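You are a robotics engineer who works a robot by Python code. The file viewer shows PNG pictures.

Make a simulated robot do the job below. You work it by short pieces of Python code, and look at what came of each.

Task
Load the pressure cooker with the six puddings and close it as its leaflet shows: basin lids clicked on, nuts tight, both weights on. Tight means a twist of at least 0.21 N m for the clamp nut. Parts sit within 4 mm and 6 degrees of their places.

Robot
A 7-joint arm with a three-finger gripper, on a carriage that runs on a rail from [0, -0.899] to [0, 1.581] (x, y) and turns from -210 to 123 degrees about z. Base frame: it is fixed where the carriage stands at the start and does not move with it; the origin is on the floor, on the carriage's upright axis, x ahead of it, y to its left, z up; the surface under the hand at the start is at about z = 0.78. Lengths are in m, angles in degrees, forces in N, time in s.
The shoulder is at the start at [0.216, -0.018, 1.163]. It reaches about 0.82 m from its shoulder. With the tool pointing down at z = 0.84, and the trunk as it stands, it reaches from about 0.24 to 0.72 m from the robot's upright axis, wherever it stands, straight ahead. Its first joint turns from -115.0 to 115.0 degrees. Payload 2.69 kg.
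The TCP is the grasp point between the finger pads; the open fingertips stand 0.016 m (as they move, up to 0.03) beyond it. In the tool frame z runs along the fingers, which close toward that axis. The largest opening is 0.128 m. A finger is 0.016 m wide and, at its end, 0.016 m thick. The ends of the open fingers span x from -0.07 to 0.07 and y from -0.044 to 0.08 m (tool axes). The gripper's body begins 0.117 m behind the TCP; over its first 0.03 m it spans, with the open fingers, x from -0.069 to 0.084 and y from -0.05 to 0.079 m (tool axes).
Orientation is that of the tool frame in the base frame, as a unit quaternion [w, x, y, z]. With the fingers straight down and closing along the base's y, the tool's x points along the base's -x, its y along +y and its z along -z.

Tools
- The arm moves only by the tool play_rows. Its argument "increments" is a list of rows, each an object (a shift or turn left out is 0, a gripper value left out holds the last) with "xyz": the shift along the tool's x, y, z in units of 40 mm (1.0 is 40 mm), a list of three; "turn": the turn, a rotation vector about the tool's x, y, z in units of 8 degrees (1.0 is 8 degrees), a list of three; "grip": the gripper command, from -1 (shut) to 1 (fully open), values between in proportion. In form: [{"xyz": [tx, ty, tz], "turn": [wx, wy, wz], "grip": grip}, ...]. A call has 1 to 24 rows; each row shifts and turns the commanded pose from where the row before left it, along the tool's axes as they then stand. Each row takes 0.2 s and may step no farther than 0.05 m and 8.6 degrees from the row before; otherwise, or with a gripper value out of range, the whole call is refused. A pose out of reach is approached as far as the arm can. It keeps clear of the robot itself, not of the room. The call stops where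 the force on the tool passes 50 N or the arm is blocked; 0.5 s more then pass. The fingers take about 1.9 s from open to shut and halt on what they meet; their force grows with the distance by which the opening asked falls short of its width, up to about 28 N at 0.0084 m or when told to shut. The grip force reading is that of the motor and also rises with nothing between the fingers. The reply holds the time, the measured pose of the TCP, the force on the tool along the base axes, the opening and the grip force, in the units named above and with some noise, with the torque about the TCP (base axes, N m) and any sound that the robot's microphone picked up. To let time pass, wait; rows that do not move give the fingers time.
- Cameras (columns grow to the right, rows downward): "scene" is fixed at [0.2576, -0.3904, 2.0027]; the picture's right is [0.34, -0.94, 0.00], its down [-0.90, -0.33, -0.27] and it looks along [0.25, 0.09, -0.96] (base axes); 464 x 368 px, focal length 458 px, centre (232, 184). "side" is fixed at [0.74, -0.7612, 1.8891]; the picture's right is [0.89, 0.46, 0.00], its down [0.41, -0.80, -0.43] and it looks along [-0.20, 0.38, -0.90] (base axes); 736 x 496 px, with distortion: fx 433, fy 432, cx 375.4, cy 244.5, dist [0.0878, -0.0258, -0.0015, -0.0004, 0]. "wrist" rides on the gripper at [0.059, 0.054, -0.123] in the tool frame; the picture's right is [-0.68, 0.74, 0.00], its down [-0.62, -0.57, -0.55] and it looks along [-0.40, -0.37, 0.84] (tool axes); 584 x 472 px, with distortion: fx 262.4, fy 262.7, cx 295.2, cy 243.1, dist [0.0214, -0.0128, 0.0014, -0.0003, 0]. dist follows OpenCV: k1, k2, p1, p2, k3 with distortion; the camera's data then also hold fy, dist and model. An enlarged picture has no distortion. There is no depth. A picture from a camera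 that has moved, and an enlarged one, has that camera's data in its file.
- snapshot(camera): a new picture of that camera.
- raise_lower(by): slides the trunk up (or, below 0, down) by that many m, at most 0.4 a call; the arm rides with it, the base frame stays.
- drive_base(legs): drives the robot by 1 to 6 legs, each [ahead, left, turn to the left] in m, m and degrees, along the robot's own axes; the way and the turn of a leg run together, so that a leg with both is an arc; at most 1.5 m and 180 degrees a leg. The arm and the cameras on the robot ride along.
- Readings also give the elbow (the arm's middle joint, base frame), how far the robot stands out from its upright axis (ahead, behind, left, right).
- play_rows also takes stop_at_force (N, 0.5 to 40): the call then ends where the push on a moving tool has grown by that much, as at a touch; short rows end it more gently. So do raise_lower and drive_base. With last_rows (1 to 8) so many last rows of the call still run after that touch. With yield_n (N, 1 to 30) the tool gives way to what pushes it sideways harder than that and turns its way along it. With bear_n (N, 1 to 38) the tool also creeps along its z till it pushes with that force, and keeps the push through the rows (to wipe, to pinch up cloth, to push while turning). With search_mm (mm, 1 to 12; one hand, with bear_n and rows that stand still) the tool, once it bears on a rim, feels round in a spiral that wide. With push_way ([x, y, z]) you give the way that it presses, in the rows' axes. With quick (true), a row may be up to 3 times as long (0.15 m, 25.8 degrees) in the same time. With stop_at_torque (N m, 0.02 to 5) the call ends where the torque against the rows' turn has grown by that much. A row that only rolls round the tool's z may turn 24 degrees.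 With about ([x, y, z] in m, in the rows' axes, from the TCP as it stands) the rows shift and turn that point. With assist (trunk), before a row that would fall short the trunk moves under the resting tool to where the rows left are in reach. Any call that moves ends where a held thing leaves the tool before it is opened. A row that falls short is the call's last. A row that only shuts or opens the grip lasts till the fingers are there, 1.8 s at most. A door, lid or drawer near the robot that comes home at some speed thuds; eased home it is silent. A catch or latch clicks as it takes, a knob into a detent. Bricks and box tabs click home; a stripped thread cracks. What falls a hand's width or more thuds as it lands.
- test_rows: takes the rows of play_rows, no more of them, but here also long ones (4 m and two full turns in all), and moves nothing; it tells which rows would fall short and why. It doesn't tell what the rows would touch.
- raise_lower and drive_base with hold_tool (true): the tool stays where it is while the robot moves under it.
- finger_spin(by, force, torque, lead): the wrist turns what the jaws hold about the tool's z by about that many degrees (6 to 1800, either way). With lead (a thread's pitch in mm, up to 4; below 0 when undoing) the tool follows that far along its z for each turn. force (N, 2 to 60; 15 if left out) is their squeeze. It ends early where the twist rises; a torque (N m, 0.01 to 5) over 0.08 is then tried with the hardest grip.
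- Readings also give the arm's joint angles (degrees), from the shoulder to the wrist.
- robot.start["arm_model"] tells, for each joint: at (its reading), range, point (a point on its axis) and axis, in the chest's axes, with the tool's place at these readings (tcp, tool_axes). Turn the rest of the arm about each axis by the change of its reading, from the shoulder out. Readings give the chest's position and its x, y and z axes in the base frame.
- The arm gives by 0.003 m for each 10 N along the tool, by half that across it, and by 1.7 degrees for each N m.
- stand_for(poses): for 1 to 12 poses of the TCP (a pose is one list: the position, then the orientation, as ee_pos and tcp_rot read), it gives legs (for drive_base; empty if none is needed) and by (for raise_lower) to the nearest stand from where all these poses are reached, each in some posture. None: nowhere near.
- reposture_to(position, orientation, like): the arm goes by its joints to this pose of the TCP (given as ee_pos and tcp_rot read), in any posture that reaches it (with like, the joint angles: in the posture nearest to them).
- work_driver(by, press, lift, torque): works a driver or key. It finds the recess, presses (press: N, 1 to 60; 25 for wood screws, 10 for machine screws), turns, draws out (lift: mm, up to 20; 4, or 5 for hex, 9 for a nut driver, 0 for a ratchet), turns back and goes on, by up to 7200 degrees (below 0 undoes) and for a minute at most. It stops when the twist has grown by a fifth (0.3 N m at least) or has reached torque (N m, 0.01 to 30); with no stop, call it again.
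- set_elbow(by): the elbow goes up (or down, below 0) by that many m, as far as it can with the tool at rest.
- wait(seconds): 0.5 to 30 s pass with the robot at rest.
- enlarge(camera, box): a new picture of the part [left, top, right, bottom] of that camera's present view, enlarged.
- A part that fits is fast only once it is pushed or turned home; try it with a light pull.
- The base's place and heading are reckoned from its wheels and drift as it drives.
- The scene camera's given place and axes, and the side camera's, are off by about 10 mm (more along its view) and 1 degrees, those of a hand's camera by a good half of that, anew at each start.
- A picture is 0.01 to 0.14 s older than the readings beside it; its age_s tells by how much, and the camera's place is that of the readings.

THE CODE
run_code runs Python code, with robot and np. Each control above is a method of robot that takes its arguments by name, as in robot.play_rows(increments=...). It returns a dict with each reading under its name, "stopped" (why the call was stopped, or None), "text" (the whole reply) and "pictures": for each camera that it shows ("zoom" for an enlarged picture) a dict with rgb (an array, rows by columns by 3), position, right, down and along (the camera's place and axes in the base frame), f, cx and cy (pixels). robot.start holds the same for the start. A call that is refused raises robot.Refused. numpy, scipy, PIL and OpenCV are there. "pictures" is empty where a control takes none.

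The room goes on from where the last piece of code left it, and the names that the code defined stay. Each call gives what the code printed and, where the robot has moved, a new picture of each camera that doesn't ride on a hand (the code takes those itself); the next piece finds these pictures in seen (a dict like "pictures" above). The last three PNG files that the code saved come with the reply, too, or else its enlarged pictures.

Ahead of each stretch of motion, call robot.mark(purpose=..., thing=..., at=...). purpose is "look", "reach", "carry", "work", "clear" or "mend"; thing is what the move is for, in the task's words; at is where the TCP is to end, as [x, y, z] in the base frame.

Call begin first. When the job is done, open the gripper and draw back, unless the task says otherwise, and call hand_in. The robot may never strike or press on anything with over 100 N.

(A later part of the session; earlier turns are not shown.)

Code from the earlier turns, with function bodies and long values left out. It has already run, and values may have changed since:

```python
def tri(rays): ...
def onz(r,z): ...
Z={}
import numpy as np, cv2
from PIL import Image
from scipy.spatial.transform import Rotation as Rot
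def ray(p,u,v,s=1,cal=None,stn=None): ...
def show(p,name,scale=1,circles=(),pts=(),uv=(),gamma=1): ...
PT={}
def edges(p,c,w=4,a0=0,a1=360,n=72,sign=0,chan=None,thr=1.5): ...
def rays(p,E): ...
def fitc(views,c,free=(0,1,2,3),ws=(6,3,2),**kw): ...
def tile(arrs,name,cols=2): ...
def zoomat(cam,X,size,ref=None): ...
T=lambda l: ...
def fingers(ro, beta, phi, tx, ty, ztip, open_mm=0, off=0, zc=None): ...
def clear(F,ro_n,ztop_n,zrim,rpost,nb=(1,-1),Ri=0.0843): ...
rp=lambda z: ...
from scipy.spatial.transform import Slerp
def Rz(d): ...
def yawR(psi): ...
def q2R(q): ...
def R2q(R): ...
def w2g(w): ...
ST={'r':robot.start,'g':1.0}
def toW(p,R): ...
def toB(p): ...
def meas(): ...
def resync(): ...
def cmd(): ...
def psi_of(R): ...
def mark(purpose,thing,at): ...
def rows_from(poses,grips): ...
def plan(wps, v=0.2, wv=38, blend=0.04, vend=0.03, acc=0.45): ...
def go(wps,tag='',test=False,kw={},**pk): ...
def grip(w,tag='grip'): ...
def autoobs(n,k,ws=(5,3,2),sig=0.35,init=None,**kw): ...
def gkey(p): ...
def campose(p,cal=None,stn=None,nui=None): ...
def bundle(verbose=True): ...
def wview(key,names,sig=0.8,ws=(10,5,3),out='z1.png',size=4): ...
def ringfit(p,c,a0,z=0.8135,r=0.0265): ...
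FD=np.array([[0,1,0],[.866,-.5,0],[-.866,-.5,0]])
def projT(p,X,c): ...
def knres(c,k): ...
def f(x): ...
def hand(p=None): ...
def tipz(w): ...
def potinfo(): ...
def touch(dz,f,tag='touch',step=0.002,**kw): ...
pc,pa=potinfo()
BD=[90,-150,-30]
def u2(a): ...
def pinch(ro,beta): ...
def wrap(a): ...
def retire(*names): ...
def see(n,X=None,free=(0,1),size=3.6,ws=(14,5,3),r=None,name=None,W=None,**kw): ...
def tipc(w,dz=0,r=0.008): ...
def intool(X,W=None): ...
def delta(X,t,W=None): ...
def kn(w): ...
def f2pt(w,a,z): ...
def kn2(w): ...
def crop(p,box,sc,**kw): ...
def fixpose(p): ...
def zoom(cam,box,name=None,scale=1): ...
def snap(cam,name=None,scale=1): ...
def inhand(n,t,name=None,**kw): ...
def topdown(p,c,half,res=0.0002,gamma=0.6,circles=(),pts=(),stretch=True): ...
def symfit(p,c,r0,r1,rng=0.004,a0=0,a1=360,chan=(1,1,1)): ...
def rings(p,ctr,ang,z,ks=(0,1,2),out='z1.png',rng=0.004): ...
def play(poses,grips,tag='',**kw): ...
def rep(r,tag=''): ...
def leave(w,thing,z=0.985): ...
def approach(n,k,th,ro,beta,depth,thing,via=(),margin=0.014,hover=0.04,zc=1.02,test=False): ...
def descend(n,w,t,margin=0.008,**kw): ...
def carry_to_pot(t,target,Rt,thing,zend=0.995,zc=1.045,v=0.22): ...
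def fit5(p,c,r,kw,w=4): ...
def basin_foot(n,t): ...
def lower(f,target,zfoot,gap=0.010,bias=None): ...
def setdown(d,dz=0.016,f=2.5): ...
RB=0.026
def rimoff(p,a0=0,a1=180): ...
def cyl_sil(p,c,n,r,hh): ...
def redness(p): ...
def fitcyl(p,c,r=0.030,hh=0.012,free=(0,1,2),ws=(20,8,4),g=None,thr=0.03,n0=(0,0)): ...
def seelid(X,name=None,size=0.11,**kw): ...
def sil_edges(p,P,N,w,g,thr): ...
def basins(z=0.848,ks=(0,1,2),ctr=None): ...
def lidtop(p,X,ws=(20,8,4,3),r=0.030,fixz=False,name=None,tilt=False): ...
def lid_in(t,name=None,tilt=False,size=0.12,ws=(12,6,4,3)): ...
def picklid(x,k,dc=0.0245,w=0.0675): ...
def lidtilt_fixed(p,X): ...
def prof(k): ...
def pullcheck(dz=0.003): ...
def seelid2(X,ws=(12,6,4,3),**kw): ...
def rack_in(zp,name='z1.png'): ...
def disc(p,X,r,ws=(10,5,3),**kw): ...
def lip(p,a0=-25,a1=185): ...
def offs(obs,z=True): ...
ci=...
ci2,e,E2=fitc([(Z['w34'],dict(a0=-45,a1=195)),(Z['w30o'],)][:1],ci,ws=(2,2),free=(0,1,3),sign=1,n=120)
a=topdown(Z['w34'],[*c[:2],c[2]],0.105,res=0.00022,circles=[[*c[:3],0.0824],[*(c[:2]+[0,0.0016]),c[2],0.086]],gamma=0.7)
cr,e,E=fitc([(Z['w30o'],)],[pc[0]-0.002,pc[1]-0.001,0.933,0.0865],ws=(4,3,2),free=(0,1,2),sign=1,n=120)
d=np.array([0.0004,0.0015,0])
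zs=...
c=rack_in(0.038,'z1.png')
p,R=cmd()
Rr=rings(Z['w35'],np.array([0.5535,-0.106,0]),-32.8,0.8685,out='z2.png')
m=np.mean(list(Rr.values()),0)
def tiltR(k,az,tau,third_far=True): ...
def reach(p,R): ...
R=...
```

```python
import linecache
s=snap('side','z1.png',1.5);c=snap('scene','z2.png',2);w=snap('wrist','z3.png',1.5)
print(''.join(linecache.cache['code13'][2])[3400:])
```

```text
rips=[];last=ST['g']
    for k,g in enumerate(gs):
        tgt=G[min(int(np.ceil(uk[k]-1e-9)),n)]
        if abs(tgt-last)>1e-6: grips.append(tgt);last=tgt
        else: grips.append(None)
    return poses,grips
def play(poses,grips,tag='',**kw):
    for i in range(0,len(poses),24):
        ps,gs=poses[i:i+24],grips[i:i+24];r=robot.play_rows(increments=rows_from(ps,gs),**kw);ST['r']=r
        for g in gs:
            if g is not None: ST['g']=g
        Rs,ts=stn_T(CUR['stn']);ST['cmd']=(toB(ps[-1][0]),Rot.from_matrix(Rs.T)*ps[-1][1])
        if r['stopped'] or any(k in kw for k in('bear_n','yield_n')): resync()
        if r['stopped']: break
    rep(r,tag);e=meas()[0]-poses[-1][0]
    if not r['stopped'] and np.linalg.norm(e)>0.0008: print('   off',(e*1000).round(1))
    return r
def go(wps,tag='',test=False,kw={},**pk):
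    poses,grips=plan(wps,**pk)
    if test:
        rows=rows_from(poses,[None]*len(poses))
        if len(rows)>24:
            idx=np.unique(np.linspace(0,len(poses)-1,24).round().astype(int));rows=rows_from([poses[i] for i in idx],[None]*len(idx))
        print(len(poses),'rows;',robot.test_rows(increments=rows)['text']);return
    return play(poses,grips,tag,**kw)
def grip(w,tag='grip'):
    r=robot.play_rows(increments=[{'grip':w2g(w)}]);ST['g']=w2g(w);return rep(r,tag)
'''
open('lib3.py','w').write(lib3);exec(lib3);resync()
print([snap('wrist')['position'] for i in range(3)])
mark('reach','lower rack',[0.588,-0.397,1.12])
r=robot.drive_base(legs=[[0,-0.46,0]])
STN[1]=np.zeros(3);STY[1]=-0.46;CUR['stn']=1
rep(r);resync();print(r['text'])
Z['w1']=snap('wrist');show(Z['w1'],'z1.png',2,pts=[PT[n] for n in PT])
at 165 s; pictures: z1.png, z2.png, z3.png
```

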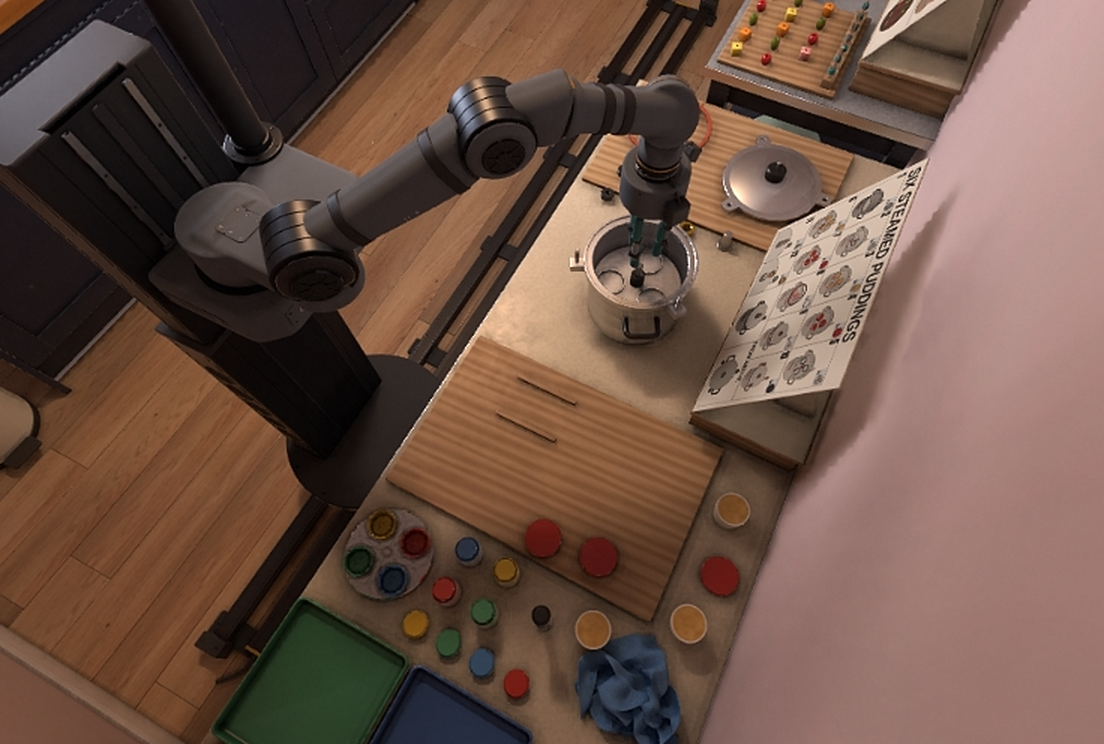

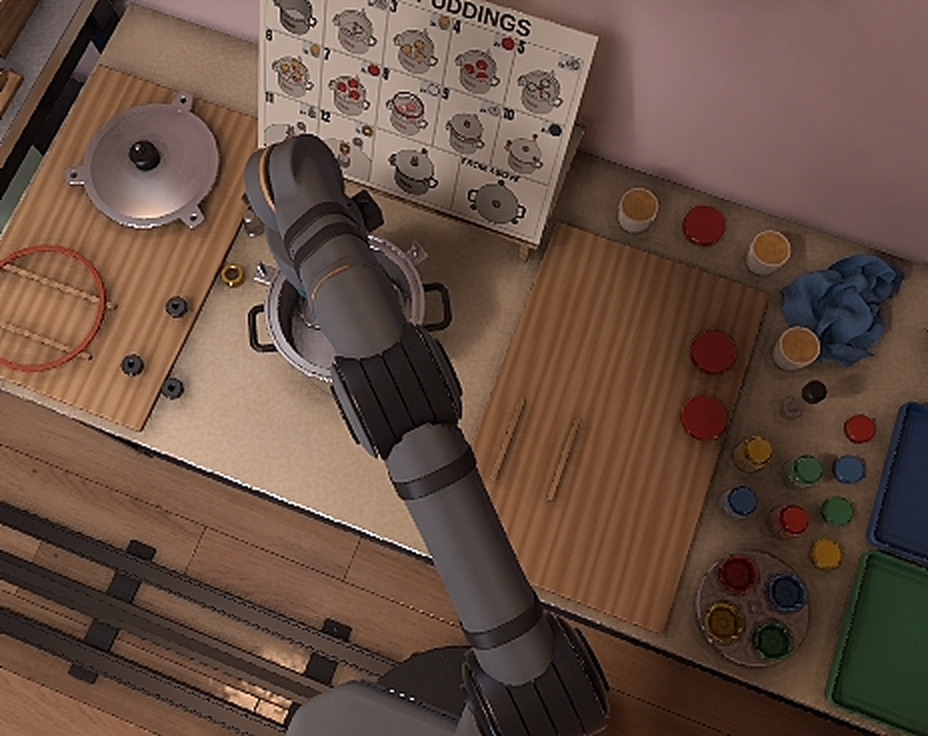

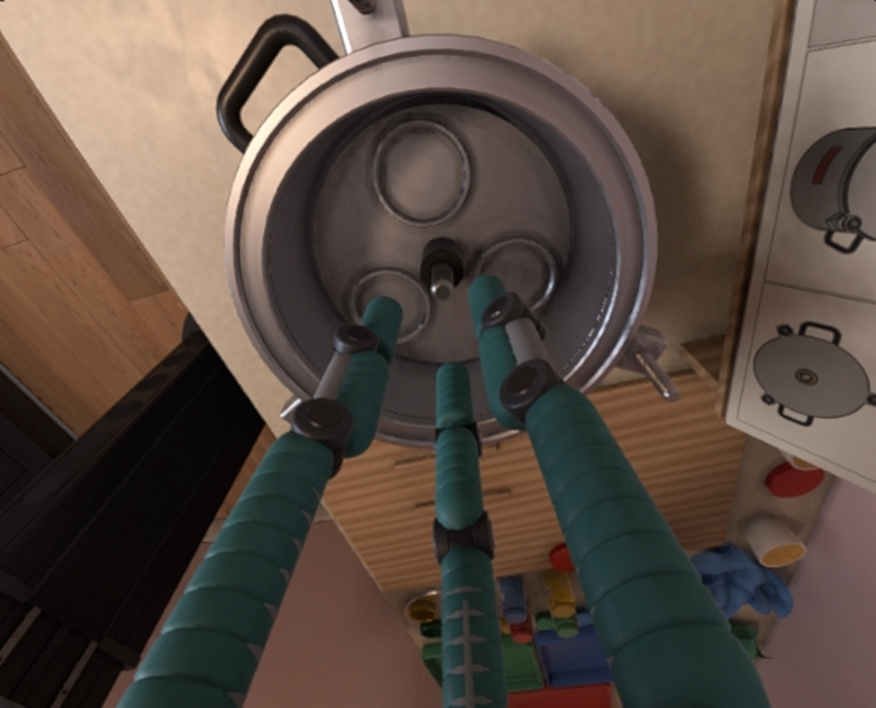

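```python
import re
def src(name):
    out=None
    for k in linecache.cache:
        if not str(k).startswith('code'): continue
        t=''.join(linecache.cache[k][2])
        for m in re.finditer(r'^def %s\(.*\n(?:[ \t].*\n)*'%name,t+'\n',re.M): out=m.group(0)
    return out
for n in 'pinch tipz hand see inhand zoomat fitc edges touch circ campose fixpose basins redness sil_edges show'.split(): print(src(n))
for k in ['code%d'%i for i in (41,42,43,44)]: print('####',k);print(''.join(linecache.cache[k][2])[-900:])
```

```text
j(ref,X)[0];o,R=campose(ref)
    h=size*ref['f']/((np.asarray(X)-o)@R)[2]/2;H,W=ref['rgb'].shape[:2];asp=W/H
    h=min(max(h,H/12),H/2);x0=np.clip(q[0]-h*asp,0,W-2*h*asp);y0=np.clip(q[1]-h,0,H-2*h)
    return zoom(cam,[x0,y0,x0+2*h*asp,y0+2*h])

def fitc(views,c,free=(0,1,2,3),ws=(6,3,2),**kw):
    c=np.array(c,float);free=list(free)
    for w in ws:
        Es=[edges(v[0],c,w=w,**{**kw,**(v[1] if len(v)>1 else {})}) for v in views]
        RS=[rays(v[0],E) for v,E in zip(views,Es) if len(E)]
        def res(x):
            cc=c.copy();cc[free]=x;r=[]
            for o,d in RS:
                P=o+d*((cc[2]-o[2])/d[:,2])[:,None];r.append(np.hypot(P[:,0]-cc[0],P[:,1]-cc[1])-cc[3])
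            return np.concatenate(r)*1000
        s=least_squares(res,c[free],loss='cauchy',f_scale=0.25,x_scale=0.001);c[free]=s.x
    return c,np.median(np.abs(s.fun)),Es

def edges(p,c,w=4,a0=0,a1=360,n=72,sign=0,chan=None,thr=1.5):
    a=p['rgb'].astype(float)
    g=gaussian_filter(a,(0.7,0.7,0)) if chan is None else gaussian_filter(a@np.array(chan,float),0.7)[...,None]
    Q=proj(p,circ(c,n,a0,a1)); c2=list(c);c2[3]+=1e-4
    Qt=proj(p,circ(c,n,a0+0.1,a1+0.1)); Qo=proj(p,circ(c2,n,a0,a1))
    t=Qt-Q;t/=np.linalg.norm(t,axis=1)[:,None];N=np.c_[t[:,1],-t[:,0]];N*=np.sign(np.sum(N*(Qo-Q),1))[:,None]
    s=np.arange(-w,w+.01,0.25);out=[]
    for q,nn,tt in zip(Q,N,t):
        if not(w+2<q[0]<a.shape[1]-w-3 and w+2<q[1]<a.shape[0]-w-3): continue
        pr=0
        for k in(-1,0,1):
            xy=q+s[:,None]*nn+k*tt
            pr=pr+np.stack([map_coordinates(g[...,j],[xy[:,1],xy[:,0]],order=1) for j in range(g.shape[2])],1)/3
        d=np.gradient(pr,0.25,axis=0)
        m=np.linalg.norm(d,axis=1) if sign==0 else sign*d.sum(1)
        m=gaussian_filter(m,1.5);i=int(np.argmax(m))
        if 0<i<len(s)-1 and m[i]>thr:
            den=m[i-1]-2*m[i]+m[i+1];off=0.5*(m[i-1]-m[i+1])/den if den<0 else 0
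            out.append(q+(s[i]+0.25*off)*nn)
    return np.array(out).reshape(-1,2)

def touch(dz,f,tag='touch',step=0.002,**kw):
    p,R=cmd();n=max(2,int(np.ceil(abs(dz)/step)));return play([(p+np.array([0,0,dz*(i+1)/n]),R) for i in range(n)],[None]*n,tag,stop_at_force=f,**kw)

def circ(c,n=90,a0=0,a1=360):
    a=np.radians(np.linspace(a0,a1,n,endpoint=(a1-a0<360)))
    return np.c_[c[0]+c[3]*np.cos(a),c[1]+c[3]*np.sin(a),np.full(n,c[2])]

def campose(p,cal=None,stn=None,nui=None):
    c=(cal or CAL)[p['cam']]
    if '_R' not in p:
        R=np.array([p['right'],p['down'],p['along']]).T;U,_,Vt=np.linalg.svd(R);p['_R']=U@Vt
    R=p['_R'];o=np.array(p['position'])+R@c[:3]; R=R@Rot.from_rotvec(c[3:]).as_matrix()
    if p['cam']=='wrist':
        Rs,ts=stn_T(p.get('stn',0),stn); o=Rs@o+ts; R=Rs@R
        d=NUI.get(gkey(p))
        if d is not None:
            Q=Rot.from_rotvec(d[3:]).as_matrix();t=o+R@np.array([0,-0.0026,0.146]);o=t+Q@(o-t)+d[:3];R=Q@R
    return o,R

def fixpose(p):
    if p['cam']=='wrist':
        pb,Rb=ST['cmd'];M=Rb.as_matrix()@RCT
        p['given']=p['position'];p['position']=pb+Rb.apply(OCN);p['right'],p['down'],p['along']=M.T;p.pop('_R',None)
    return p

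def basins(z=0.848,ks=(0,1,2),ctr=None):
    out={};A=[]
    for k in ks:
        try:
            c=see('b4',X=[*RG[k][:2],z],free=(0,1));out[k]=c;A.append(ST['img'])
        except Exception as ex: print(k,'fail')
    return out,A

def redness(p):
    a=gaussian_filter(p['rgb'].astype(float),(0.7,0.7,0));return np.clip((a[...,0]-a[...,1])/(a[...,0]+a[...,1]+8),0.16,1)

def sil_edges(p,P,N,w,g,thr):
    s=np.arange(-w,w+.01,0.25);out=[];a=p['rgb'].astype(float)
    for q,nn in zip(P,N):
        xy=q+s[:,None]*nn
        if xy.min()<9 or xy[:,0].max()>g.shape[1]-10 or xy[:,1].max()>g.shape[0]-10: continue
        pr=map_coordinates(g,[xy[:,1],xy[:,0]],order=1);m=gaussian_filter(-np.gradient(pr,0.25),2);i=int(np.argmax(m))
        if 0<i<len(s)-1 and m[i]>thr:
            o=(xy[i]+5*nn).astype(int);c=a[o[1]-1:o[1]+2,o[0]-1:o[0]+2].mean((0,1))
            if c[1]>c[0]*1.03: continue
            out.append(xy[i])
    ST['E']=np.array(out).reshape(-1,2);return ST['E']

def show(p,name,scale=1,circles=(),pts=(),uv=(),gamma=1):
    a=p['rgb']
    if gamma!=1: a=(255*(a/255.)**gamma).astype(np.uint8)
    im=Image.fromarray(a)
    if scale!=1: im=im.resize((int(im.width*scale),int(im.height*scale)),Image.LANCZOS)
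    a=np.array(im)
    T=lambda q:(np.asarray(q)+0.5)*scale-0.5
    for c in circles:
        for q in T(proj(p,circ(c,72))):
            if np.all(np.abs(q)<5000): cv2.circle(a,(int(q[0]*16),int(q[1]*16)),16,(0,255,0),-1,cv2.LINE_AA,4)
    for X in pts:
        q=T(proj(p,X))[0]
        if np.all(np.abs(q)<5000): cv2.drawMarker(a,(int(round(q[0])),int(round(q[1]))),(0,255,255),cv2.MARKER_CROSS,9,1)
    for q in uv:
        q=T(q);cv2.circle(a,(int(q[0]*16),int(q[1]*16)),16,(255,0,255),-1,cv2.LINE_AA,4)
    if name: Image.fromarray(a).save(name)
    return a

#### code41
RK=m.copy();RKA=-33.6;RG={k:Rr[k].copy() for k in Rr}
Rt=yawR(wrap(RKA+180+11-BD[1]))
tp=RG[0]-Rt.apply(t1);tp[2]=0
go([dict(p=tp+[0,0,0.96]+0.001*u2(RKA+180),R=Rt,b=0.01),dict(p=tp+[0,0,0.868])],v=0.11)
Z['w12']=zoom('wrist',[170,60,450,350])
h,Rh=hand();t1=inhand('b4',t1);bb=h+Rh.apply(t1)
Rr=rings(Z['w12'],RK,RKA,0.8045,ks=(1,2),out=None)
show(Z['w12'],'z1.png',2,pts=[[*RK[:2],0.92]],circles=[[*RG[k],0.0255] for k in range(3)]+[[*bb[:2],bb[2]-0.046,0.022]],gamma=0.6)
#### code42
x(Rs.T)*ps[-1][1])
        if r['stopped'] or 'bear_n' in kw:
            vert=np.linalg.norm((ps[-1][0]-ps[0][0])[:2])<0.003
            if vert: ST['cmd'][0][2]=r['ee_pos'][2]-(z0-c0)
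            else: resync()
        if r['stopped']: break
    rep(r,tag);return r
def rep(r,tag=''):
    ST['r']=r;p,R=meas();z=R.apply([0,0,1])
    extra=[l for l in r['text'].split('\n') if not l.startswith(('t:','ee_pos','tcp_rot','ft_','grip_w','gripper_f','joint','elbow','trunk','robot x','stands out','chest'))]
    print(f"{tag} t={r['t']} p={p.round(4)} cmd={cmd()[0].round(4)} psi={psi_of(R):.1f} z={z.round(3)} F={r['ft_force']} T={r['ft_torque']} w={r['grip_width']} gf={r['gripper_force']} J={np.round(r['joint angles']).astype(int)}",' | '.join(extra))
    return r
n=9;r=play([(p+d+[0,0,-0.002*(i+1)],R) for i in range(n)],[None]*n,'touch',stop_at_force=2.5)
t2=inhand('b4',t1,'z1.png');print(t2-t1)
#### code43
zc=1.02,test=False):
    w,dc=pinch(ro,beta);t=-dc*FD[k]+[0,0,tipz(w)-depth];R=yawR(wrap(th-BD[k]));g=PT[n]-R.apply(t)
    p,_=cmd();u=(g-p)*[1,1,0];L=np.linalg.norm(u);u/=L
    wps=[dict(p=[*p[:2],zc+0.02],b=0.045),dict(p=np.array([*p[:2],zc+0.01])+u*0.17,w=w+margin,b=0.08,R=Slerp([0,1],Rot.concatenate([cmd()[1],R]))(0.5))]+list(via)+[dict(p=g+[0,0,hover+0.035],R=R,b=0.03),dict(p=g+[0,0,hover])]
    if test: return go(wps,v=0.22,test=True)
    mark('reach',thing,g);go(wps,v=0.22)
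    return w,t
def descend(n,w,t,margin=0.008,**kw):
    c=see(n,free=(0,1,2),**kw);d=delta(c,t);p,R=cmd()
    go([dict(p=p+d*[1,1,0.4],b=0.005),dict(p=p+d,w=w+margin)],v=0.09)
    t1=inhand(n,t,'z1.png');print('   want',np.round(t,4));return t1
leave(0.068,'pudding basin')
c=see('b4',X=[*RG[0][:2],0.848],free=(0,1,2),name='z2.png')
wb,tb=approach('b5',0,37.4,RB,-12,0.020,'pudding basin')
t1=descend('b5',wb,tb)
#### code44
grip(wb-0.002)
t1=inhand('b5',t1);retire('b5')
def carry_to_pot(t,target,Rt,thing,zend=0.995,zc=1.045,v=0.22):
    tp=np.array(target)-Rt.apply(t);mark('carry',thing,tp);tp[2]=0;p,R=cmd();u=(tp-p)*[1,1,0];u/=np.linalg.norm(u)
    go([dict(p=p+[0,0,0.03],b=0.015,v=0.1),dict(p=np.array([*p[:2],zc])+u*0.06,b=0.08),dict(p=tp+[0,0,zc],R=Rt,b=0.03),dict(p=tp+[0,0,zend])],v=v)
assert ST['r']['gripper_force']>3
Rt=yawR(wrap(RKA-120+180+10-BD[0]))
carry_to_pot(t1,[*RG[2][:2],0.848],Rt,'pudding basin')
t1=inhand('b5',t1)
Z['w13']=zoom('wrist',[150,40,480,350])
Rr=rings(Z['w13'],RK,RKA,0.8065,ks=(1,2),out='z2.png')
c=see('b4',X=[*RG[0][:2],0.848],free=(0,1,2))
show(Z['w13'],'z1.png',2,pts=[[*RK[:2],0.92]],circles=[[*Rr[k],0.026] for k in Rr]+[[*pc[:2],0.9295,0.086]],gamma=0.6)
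at 165 s; pictures: none, as the robot has not moved
```

```python
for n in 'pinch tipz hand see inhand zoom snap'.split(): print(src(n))
print([ (b,np.round(pinch(RB,b),4)) for b in(-16,-8,0,8,16)],[(w,round(tipz(w),4)) for w in(0.02,0.04,0.06,0.07,0.08,0.1,0.128)])
print(robot.start['arm_model'])
```

```text
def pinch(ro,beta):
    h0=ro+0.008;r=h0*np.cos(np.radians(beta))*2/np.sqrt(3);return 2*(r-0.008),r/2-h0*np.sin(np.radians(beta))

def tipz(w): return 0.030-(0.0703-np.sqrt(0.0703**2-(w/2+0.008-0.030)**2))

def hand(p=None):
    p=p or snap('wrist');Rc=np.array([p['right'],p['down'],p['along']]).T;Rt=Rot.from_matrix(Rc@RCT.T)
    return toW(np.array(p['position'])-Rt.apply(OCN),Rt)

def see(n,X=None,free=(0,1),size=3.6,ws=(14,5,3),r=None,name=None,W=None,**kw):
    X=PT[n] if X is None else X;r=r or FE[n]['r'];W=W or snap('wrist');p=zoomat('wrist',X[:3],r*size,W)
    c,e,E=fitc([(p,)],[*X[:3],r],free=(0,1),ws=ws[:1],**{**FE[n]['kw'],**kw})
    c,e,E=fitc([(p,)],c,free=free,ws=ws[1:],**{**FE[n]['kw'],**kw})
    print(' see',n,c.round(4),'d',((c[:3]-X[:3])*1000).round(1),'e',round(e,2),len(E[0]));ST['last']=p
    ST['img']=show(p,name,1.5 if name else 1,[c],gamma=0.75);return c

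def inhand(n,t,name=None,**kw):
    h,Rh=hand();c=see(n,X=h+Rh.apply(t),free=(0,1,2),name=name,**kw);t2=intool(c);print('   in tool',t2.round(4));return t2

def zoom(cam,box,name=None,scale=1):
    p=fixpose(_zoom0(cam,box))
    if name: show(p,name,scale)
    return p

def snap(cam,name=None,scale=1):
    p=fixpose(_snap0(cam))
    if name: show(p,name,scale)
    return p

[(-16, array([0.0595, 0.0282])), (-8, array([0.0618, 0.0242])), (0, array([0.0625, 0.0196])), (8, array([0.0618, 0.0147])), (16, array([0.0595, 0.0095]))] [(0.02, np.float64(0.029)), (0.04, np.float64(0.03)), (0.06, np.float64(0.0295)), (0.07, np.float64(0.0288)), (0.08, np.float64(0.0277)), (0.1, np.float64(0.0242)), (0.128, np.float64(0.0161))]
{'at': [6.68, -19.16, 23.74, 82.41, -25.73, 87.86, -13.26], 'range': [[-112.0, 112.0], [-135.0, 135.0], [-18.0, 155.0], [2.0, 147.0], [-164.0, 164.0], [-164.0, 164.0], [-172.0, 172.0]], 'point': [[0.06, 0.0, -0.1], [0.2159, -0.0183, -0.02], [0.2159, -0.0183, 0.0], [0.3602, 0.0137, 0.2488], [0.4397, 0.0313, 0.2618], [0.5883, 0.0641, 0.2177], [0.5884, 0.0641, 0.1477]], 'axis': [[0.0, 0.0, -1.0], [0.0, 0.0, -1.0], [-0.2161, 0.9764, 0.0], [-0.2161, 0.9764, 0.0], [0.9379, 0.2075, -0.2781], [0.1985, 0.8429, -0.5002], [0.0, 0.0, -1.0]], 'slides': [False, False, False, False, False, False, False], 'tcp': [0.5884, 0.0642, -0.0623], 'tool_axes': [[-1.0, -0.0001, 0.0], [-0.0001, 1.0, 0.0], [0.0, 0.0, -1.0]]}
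at 165 s; pictures: none, as the robot has not moved
```

```python
wb,dc=pinch(RB,-12);Rp=tiltR(0,-22,5,False);tb=-dc*FD[0]+[0,0,tipz(wb)-0.017]
g=PT['b3']-Rp.apply(tb);print(wb,tb,g,psi_of(Rp),reach(g,Rp))
def sl(a,b,f): return Slerp([0,1],Rot.concatenate([a,b]))(f)
p,R=cmd();u=(g-p)*[1,1,0];u/=np.linalg.norm(u)
wps=[dict(p=[*p[:2],1.035],b=0.03),dict(p=np.array([*p[:2],1.03])+u*0.17,w=wb+0.014,b=0.08,R=sl(R,Rp,0.4)),dict(p=g+[-0.004,0.008,0.10],R=Rp,b=0.04),dict(p=g+[0,0,0.04])]
go(wps,v=0.22,test=True)
Rt=Rz(wrap(-151.5+180+20-158))*Rp;print(psi_of(Rt),Rt.apply(FD[0]),Rt.apply([0,0,1]))
```

```text
0.060803794160355515 [ 0.         -0.02626995  0.01249612] [ 0.72518739 -0.67077222  0.83620757] 68.00000000000003 every row is in reach
23 rows; every row is in reach
-41.499999999999986 [ 0.66009858  0.74610572 -0.08715574] [-0.05775114 -0.06527579 -0.9961947 ]
at 165 s; pictures: scene, side
```

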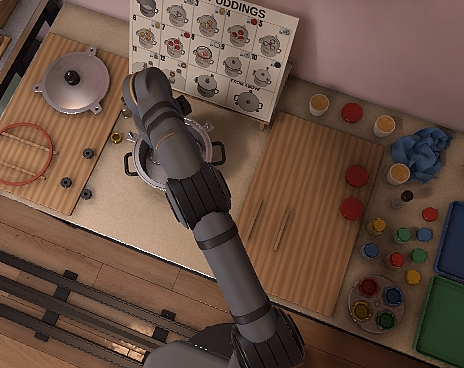

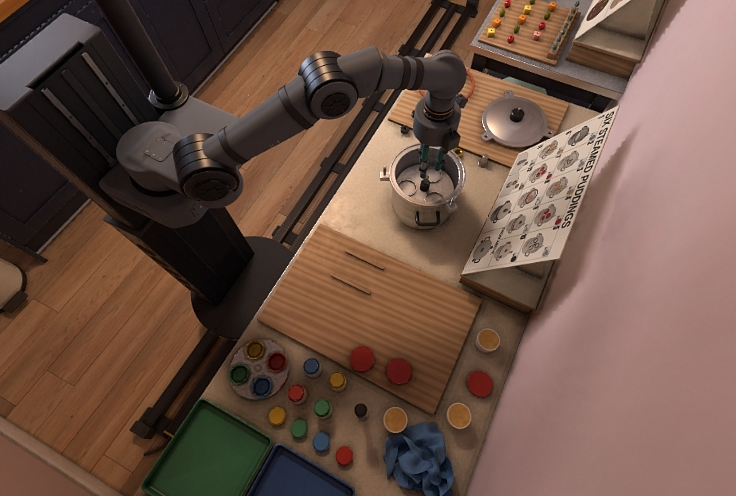

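```python
mark('reach','pudding basin',g);go(wps,v=0.22)
c=see('b3',free=(0,1,2),name='z2.png');W=snap('wrist');show(W,'z1.png',1.6,circles=[c],pts=[[0.675,-0.701,0.89],PT['b2'],PT['l1'],PT['l2'],PT['l3']],gamma=0.7);Z['wb3']=W
print(delta(c,tb))
```

```text
t=169.9 p=[ 0.7244 -0.6718  0.8772] cmd=[ 0.7252 -0.6708  0.8762] psi=67.9 z=[ 0.078 -0.034 -0.996] F=[0.6, -0.6, 0.1] T=[0.01, 0.01, -0.04] w=0.0748 gf=0.0 J=[  27  -12   78   33  -22   75 -103] 
 see b3 [ 0.7486 -0.6791  0.827   0.0245] d [-1.8  1.9  1. ] e 0.02 72
[-0.00183384  0.00186175 -0.03904599]
at 170 s; pictures: scene, side, z2.png, z1.png
```

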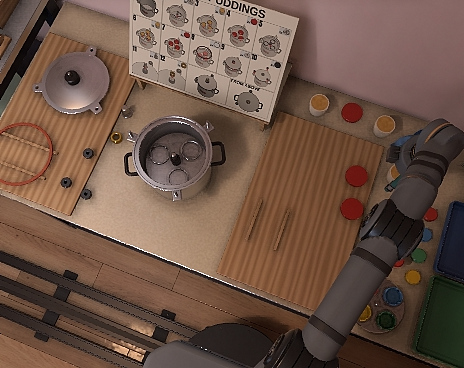

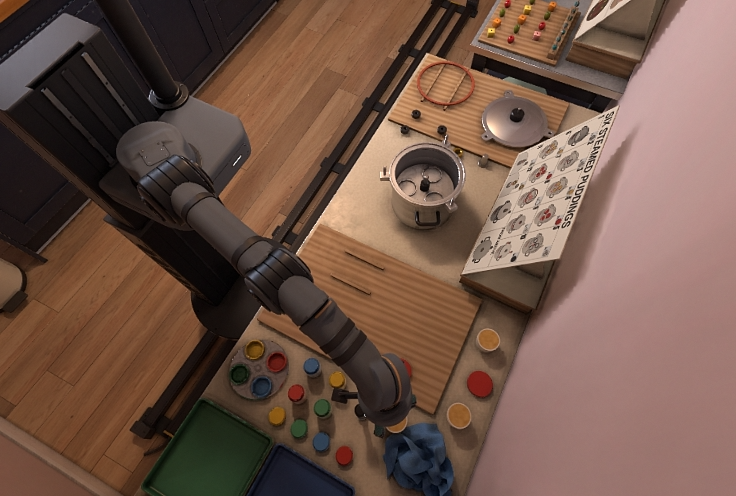

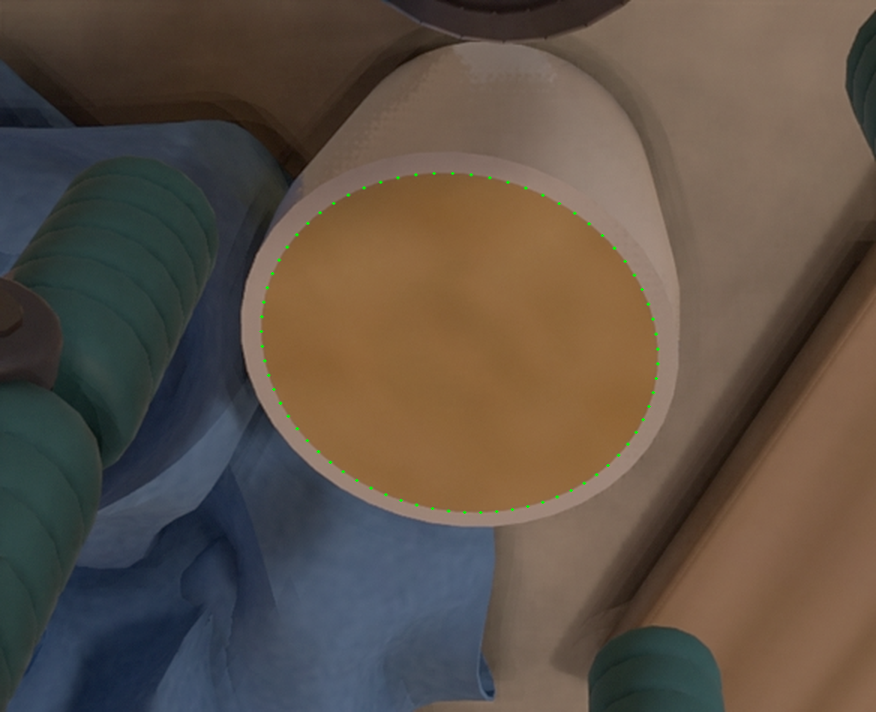

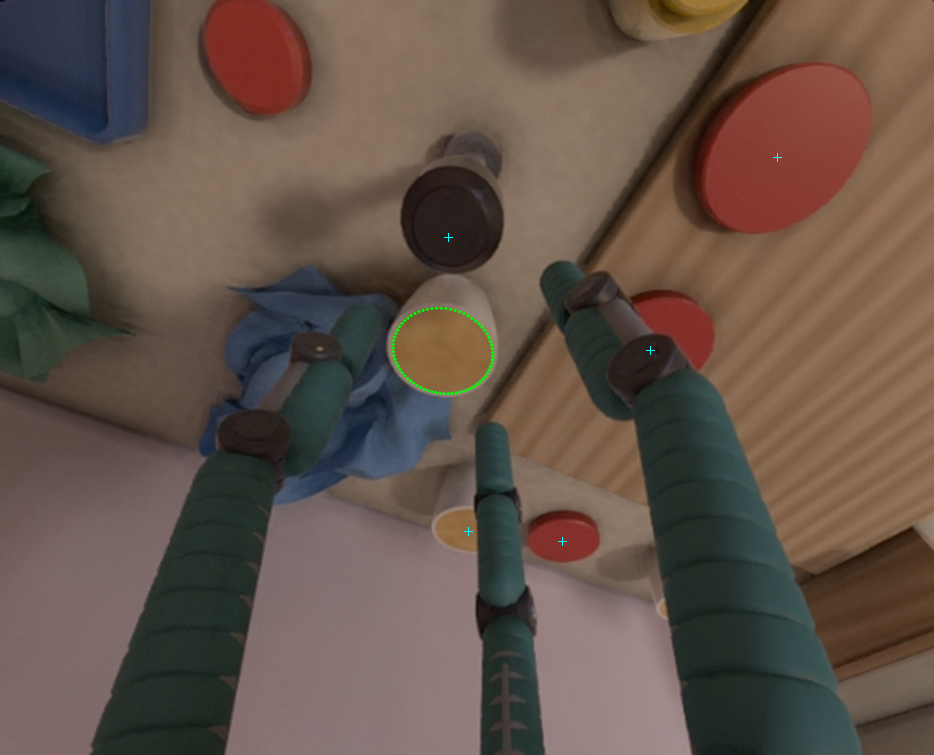

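```python
d=delta(c,tb);p,R=cmd();C=[]
for w in(wb+0.009,):
    for k in range(3):
        x=p+d+R.apply((w/2+0.008)*FD[k]+[0,0,tipz(w)-0.008]);C.append([*x,0.008]);print(x.round(4))
q=zoom('wrist',[180,130,380,290]);show(q,'z1.png',1.7,circles=C+[[*x[:2],0.79,0.008] for x in C],gamma=0.7)
show(Z['d_b'],'z2.png',1.5,circles=C,gamma=0.7)
```

```text
[ 0.6854 -0.6536  0.8127]
[ 0.7309 -0.712   0.8183]
[ 0.7588 -0.6431  0.8183]
at 170 s; pictures: z1.png, z2.png
```

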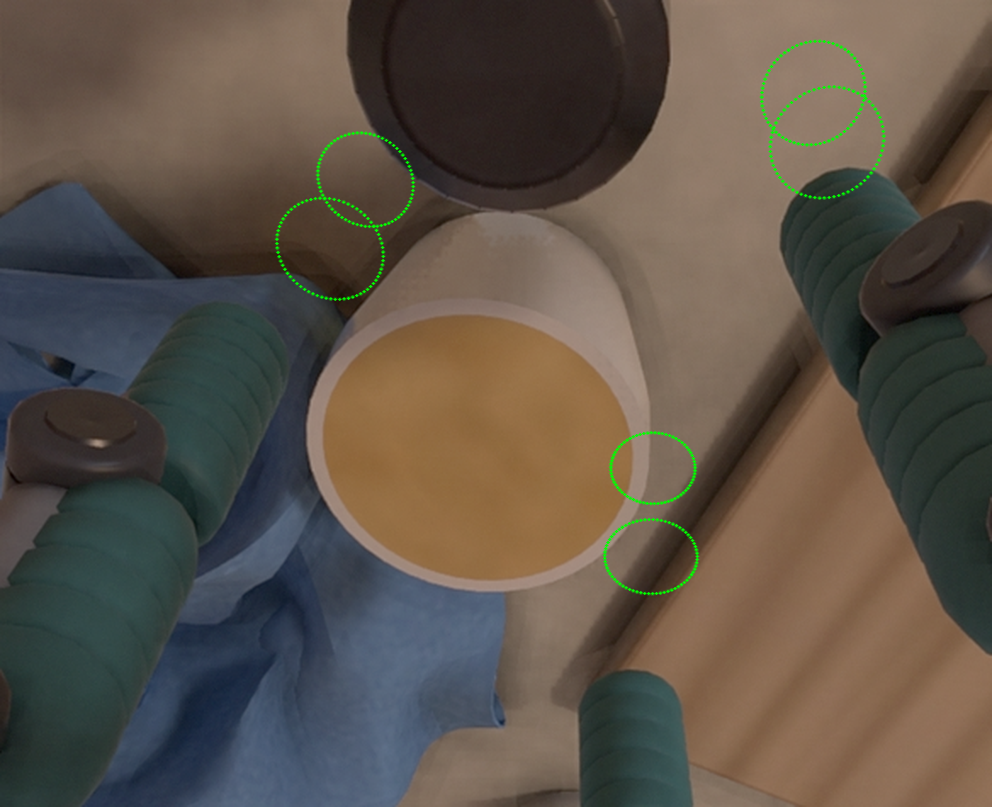

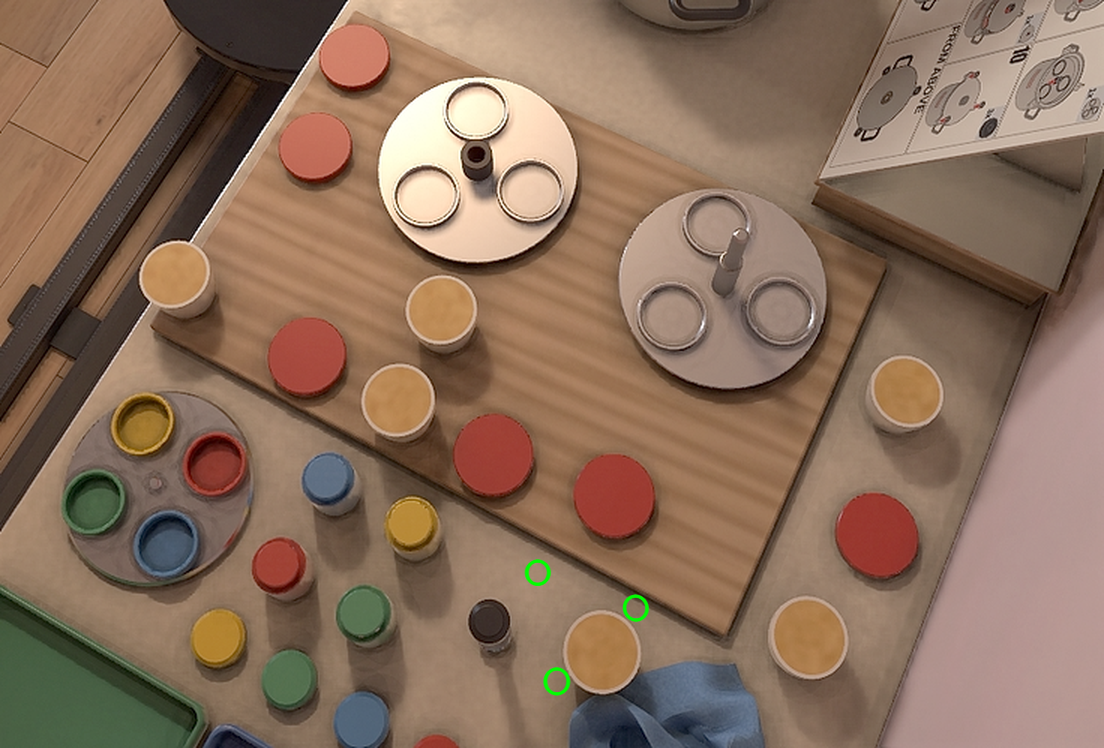

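```python
p,R=cmd()
go([dict(p=p+d*[1,1,0.4],b=0.005),dict(p=p+d,w=wb+0.009)],v=0.09)
t1=inhand('b3',tb);print('want',tb)
assert np.linalg.norm((t1-tb)[:2])<0.003
grip(wb-0.0032)
t1,f1=basin_foot('b3',t1);show(ST['last'],'z1.png',1.5,gamma=0.7)
```

```text
t=171.0 p=[ 0.7228 -0.6695  0.8381] cmd=[ 0.7234 -0.6689  0.8372] psi=67.7 z=[ 0.081 -0.035 -0.996] F=[0.7, -0.3, 0.3] T=[0.0, -0.02, 0.01] w=0.0701 gf=0.0 J=[  26  -11   84   31  -21   71 -102] 
 see b3 [ 0.7478 -0.6791  0.8278  0.0245] d [-0.8  0.   0.8] e 0.02 72
   in tool [ 0.0003 -0.0256  0.0117]
want [ 0.         -0.02626995  0.01249612]
grip t=176.1 p=[ 0.7228 -0.6695  0.838 ] cmd=[ 0.7234 -0.6689  0.8372] psi=67.8 z=[ 0.082 -0.036 -0.996] F=[0.3, 0.3, 2.2] T=[-0.02, 0.0, 0.02] w=0.0621 gf=13.4 J=[  26  -11   84   31  -20   71 -102] mean force: [-0.04, -0.05, 2.06]
 see b3 [ 0.7476 -0.6791  0.8278  0.0245] d [-0.2 -0.   0. ] e 0.02 63
   fit5 [ 0.7477 -0.6791  0.8277] tilt deg [-0.  -0.1] e 0.015
   top [ 0.0003 -0.0254  0.0117] foot [ 0.0002 -0.0214  0.0575]
at 176 s; pictures: scene, side, z1.png
```

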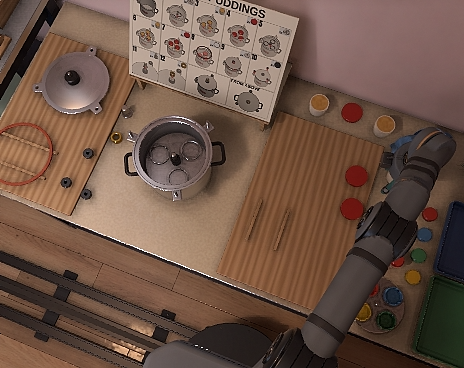

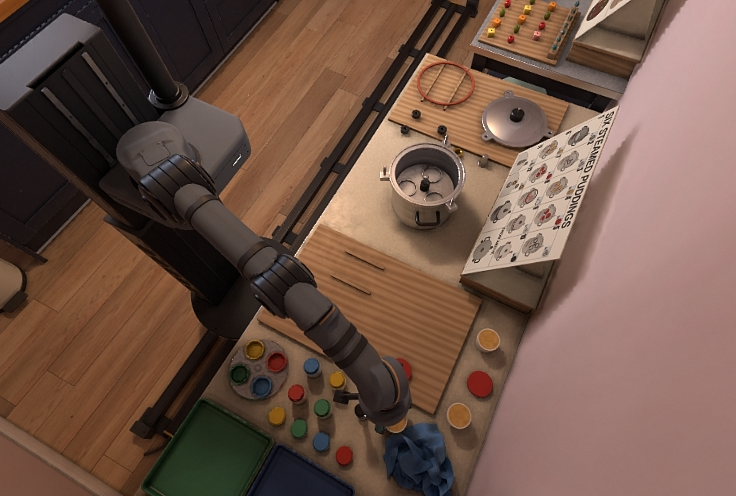

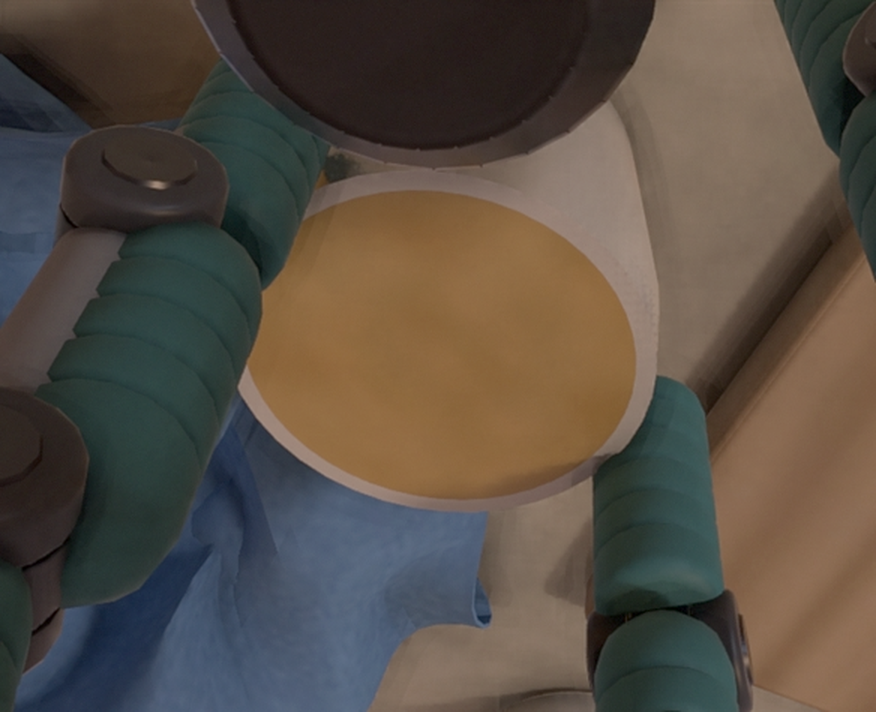

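```python
retire('b3')
UK=np.array([0.5545,-0.105,0.8685]);UKA=-31.5;UG={k:UK+0.0496*u2(UKA+120*k) for k in range(3)}
tp=np.array([*UG[2][:2],0.910])-Rt.apply(t1);mark('carry','pudding basin',tp);p,R=cmd();u=(tp-p)*[1,1,0];u/=np.linalg.norm(u)
go([dict(p=p+[-0.002,0.003,0.04],b=0.015,v=0.1),dict(p=np.array([*p[:2],0.96])+u*0.03,b=0.05),dict(p=np.array([*p[:2],1.045])+u*0.2,R=sl(R,Rt,0.3),b=0.08),dict(p=[*tp[:2],1.045],R=Rt,b=0.03),dict(p=[*tp[:2],0.995])],v=0.22)
t1,f1=basin_foot('b3',t1)
Z['w40']=zoom('wrist',[130,20,470,330]);rimoff(Z['w40'],20,200)
Rr=rings(Z['w40'],UK,UKA,0.8685,out='z2.png');h,Rh=hand();ft=h+Rh.apply(f1);print('foot',ft.round(4))
show(Z['w40'],'z1.png',2,pts=[[*UK[:2],0.922]],circles=[[*Rr[k],0.026] for k in Rr]+[[*pc[:2],0.9295,0.086]],gamma=0.6)
```

```text
t=181.0 p=[ 0.5307 -0.1089  0.9924] cmd=[ 0.5286 -0.1091  0.995 ] psi=-41.6 z=[-0.059 -0.07  -0.996] F=[-0.1, 0.0, -1.5] T=[0.03, -0.04, -0.04] w=0.0621 gf=13.3 J=[ -2 -46  56  52 -27  92  62] 
 see b3 [ 0.511  -0.1286  0.9856  0.0245] d [ 0.  0. -0.] e 0.01 61
   fit5 [ 0.5109 -0.1287  0.9855] tilt deg [-0.1  0. ] e 0.016
   top [ 0.0003 -0.0254  0.0117] foot [ 0.0002 -0.0214  0.0576]
 rim off [-2.   0.3] 0.16 46
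 ring 0 [ 0.5988 -0.1294  0.8685] [2.4 1.3]
 ring 1 [ 0.5537 -0.0568  0.8685] [-2.1 -0.9]
 ring 2 [ 0.5086 -0.1307  0.8685] [-2.7 -2.3]
foot [ 0.511  -0.1287  0.9395]
at 181 s; pictures: scene, side, z2.png, z1.png
```

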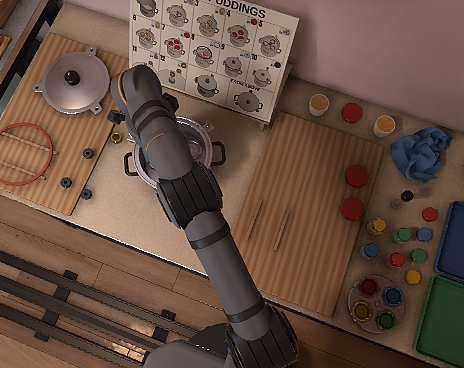

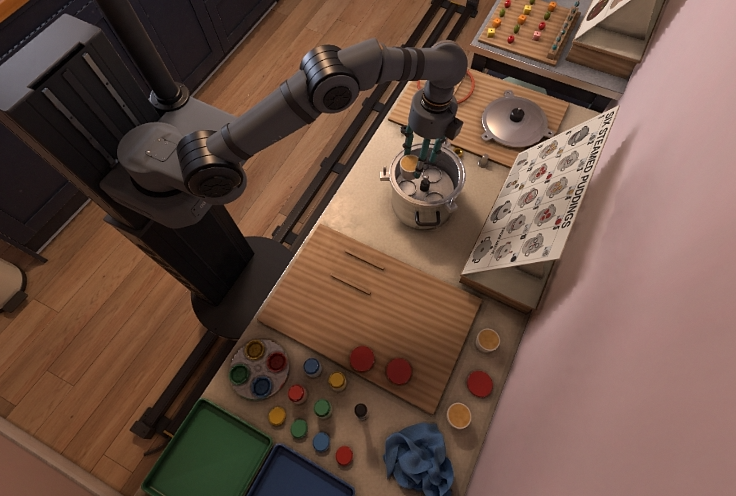

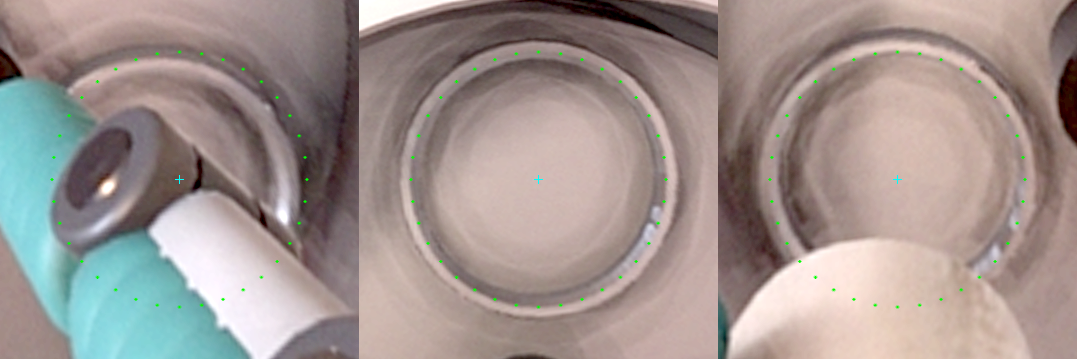

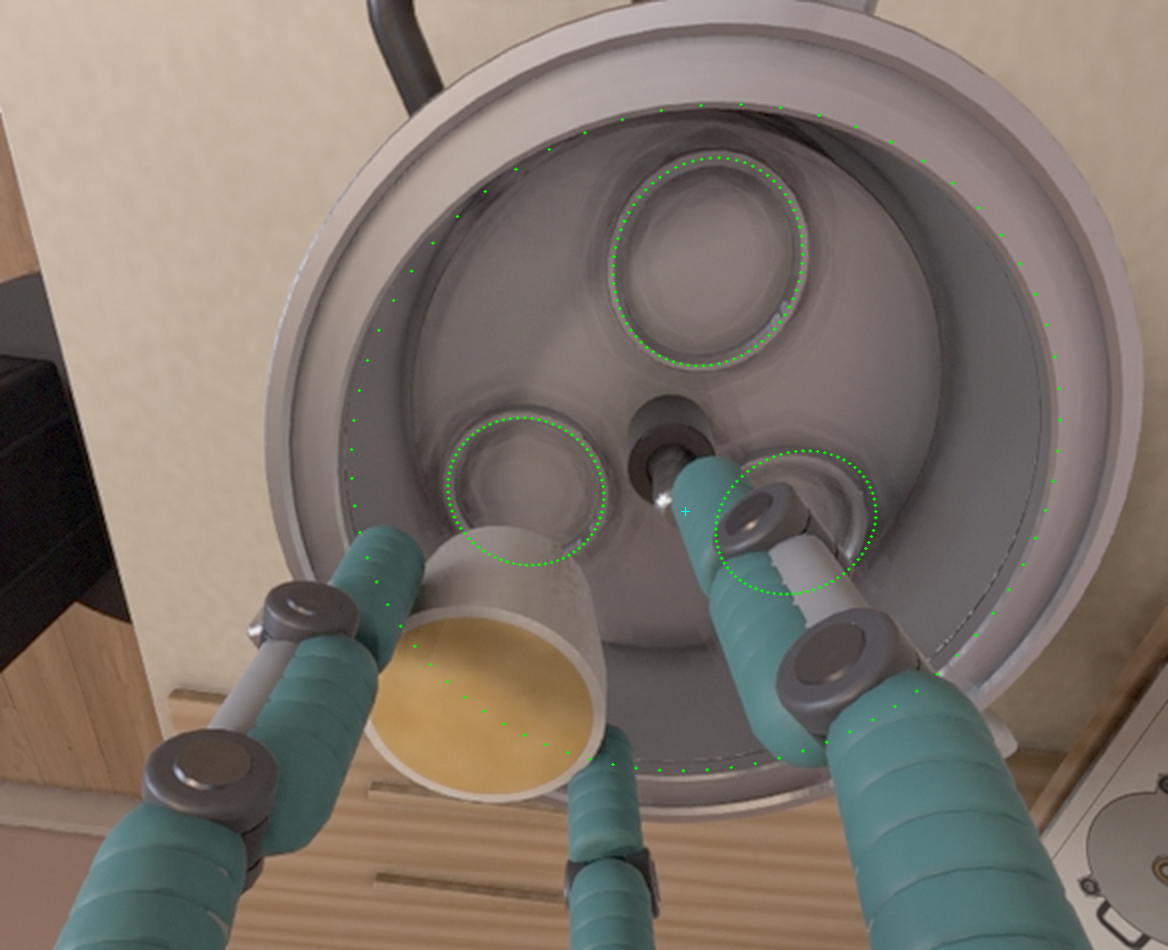

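```python
R40={k:Rr[k].copy() for k in(1,2)}
tp=lower(f1,Rr[2]+[0.0003,0.0003,0],0.8645,gap=0.016)
t1,f1=basin_foot('b3',t1);h,Rh=hand();ft=h+Rh.apply(f1);print('foot',ft.round(4))
Z['w41']=zoom('wrist',[150,30,470,330]);rimoff(Z['w41'],20,200)
Rr=rings(Z['w41'],UK+[-0.002,-0.001,0],UKA,0.8685,ks=(1,),out='z2.png')
r2=Rr[1]+R40[2]-R40[1];print(r2.round(4))
show(Z['w41'],'z1.png',2,circles=[[*Rr[1],0.026],[*r2,0.0275],[*ft,0.022]],gamma=0.6)
```

```text
t=182.4 p=[ 0.5287 -0.1104  0.932 ] cmd=[ 0.5265 -0.1109  0.936 ] psi=-41.4 z=[-0.058 -0.068 -0.996] F=[-0.2, 0.3, -1.3] T=[0.01, -0.01, 0.0] w=0.0621 gf=13.6 J=[  1 -50  62  54 -23  82  67] 
 see b3 [ 0.5088 -0.1304  0.9265  0.0245] d [0. 0. 0.] e 0.02 62
   fit5 [ 0.5088 -0.1304  0.9265] tilt deg [-0.1  0. ] e 0.015
   top [ 0.0003 -0.0254  0.0117] foot [ 0.0002 -0.0214  0.0575]
foot [ 0.5089 -0.1304  0.8805]
 rim off [-1.4 -0.8] 0.11 41
 ring 1 [ 0.5546 -0.0582  0.8685] [ 0.8 -1.3]
[ 0.5095 -0.1321  0.8685]
at 182 s; pictures: scene, side, z2.png, z1.png
```

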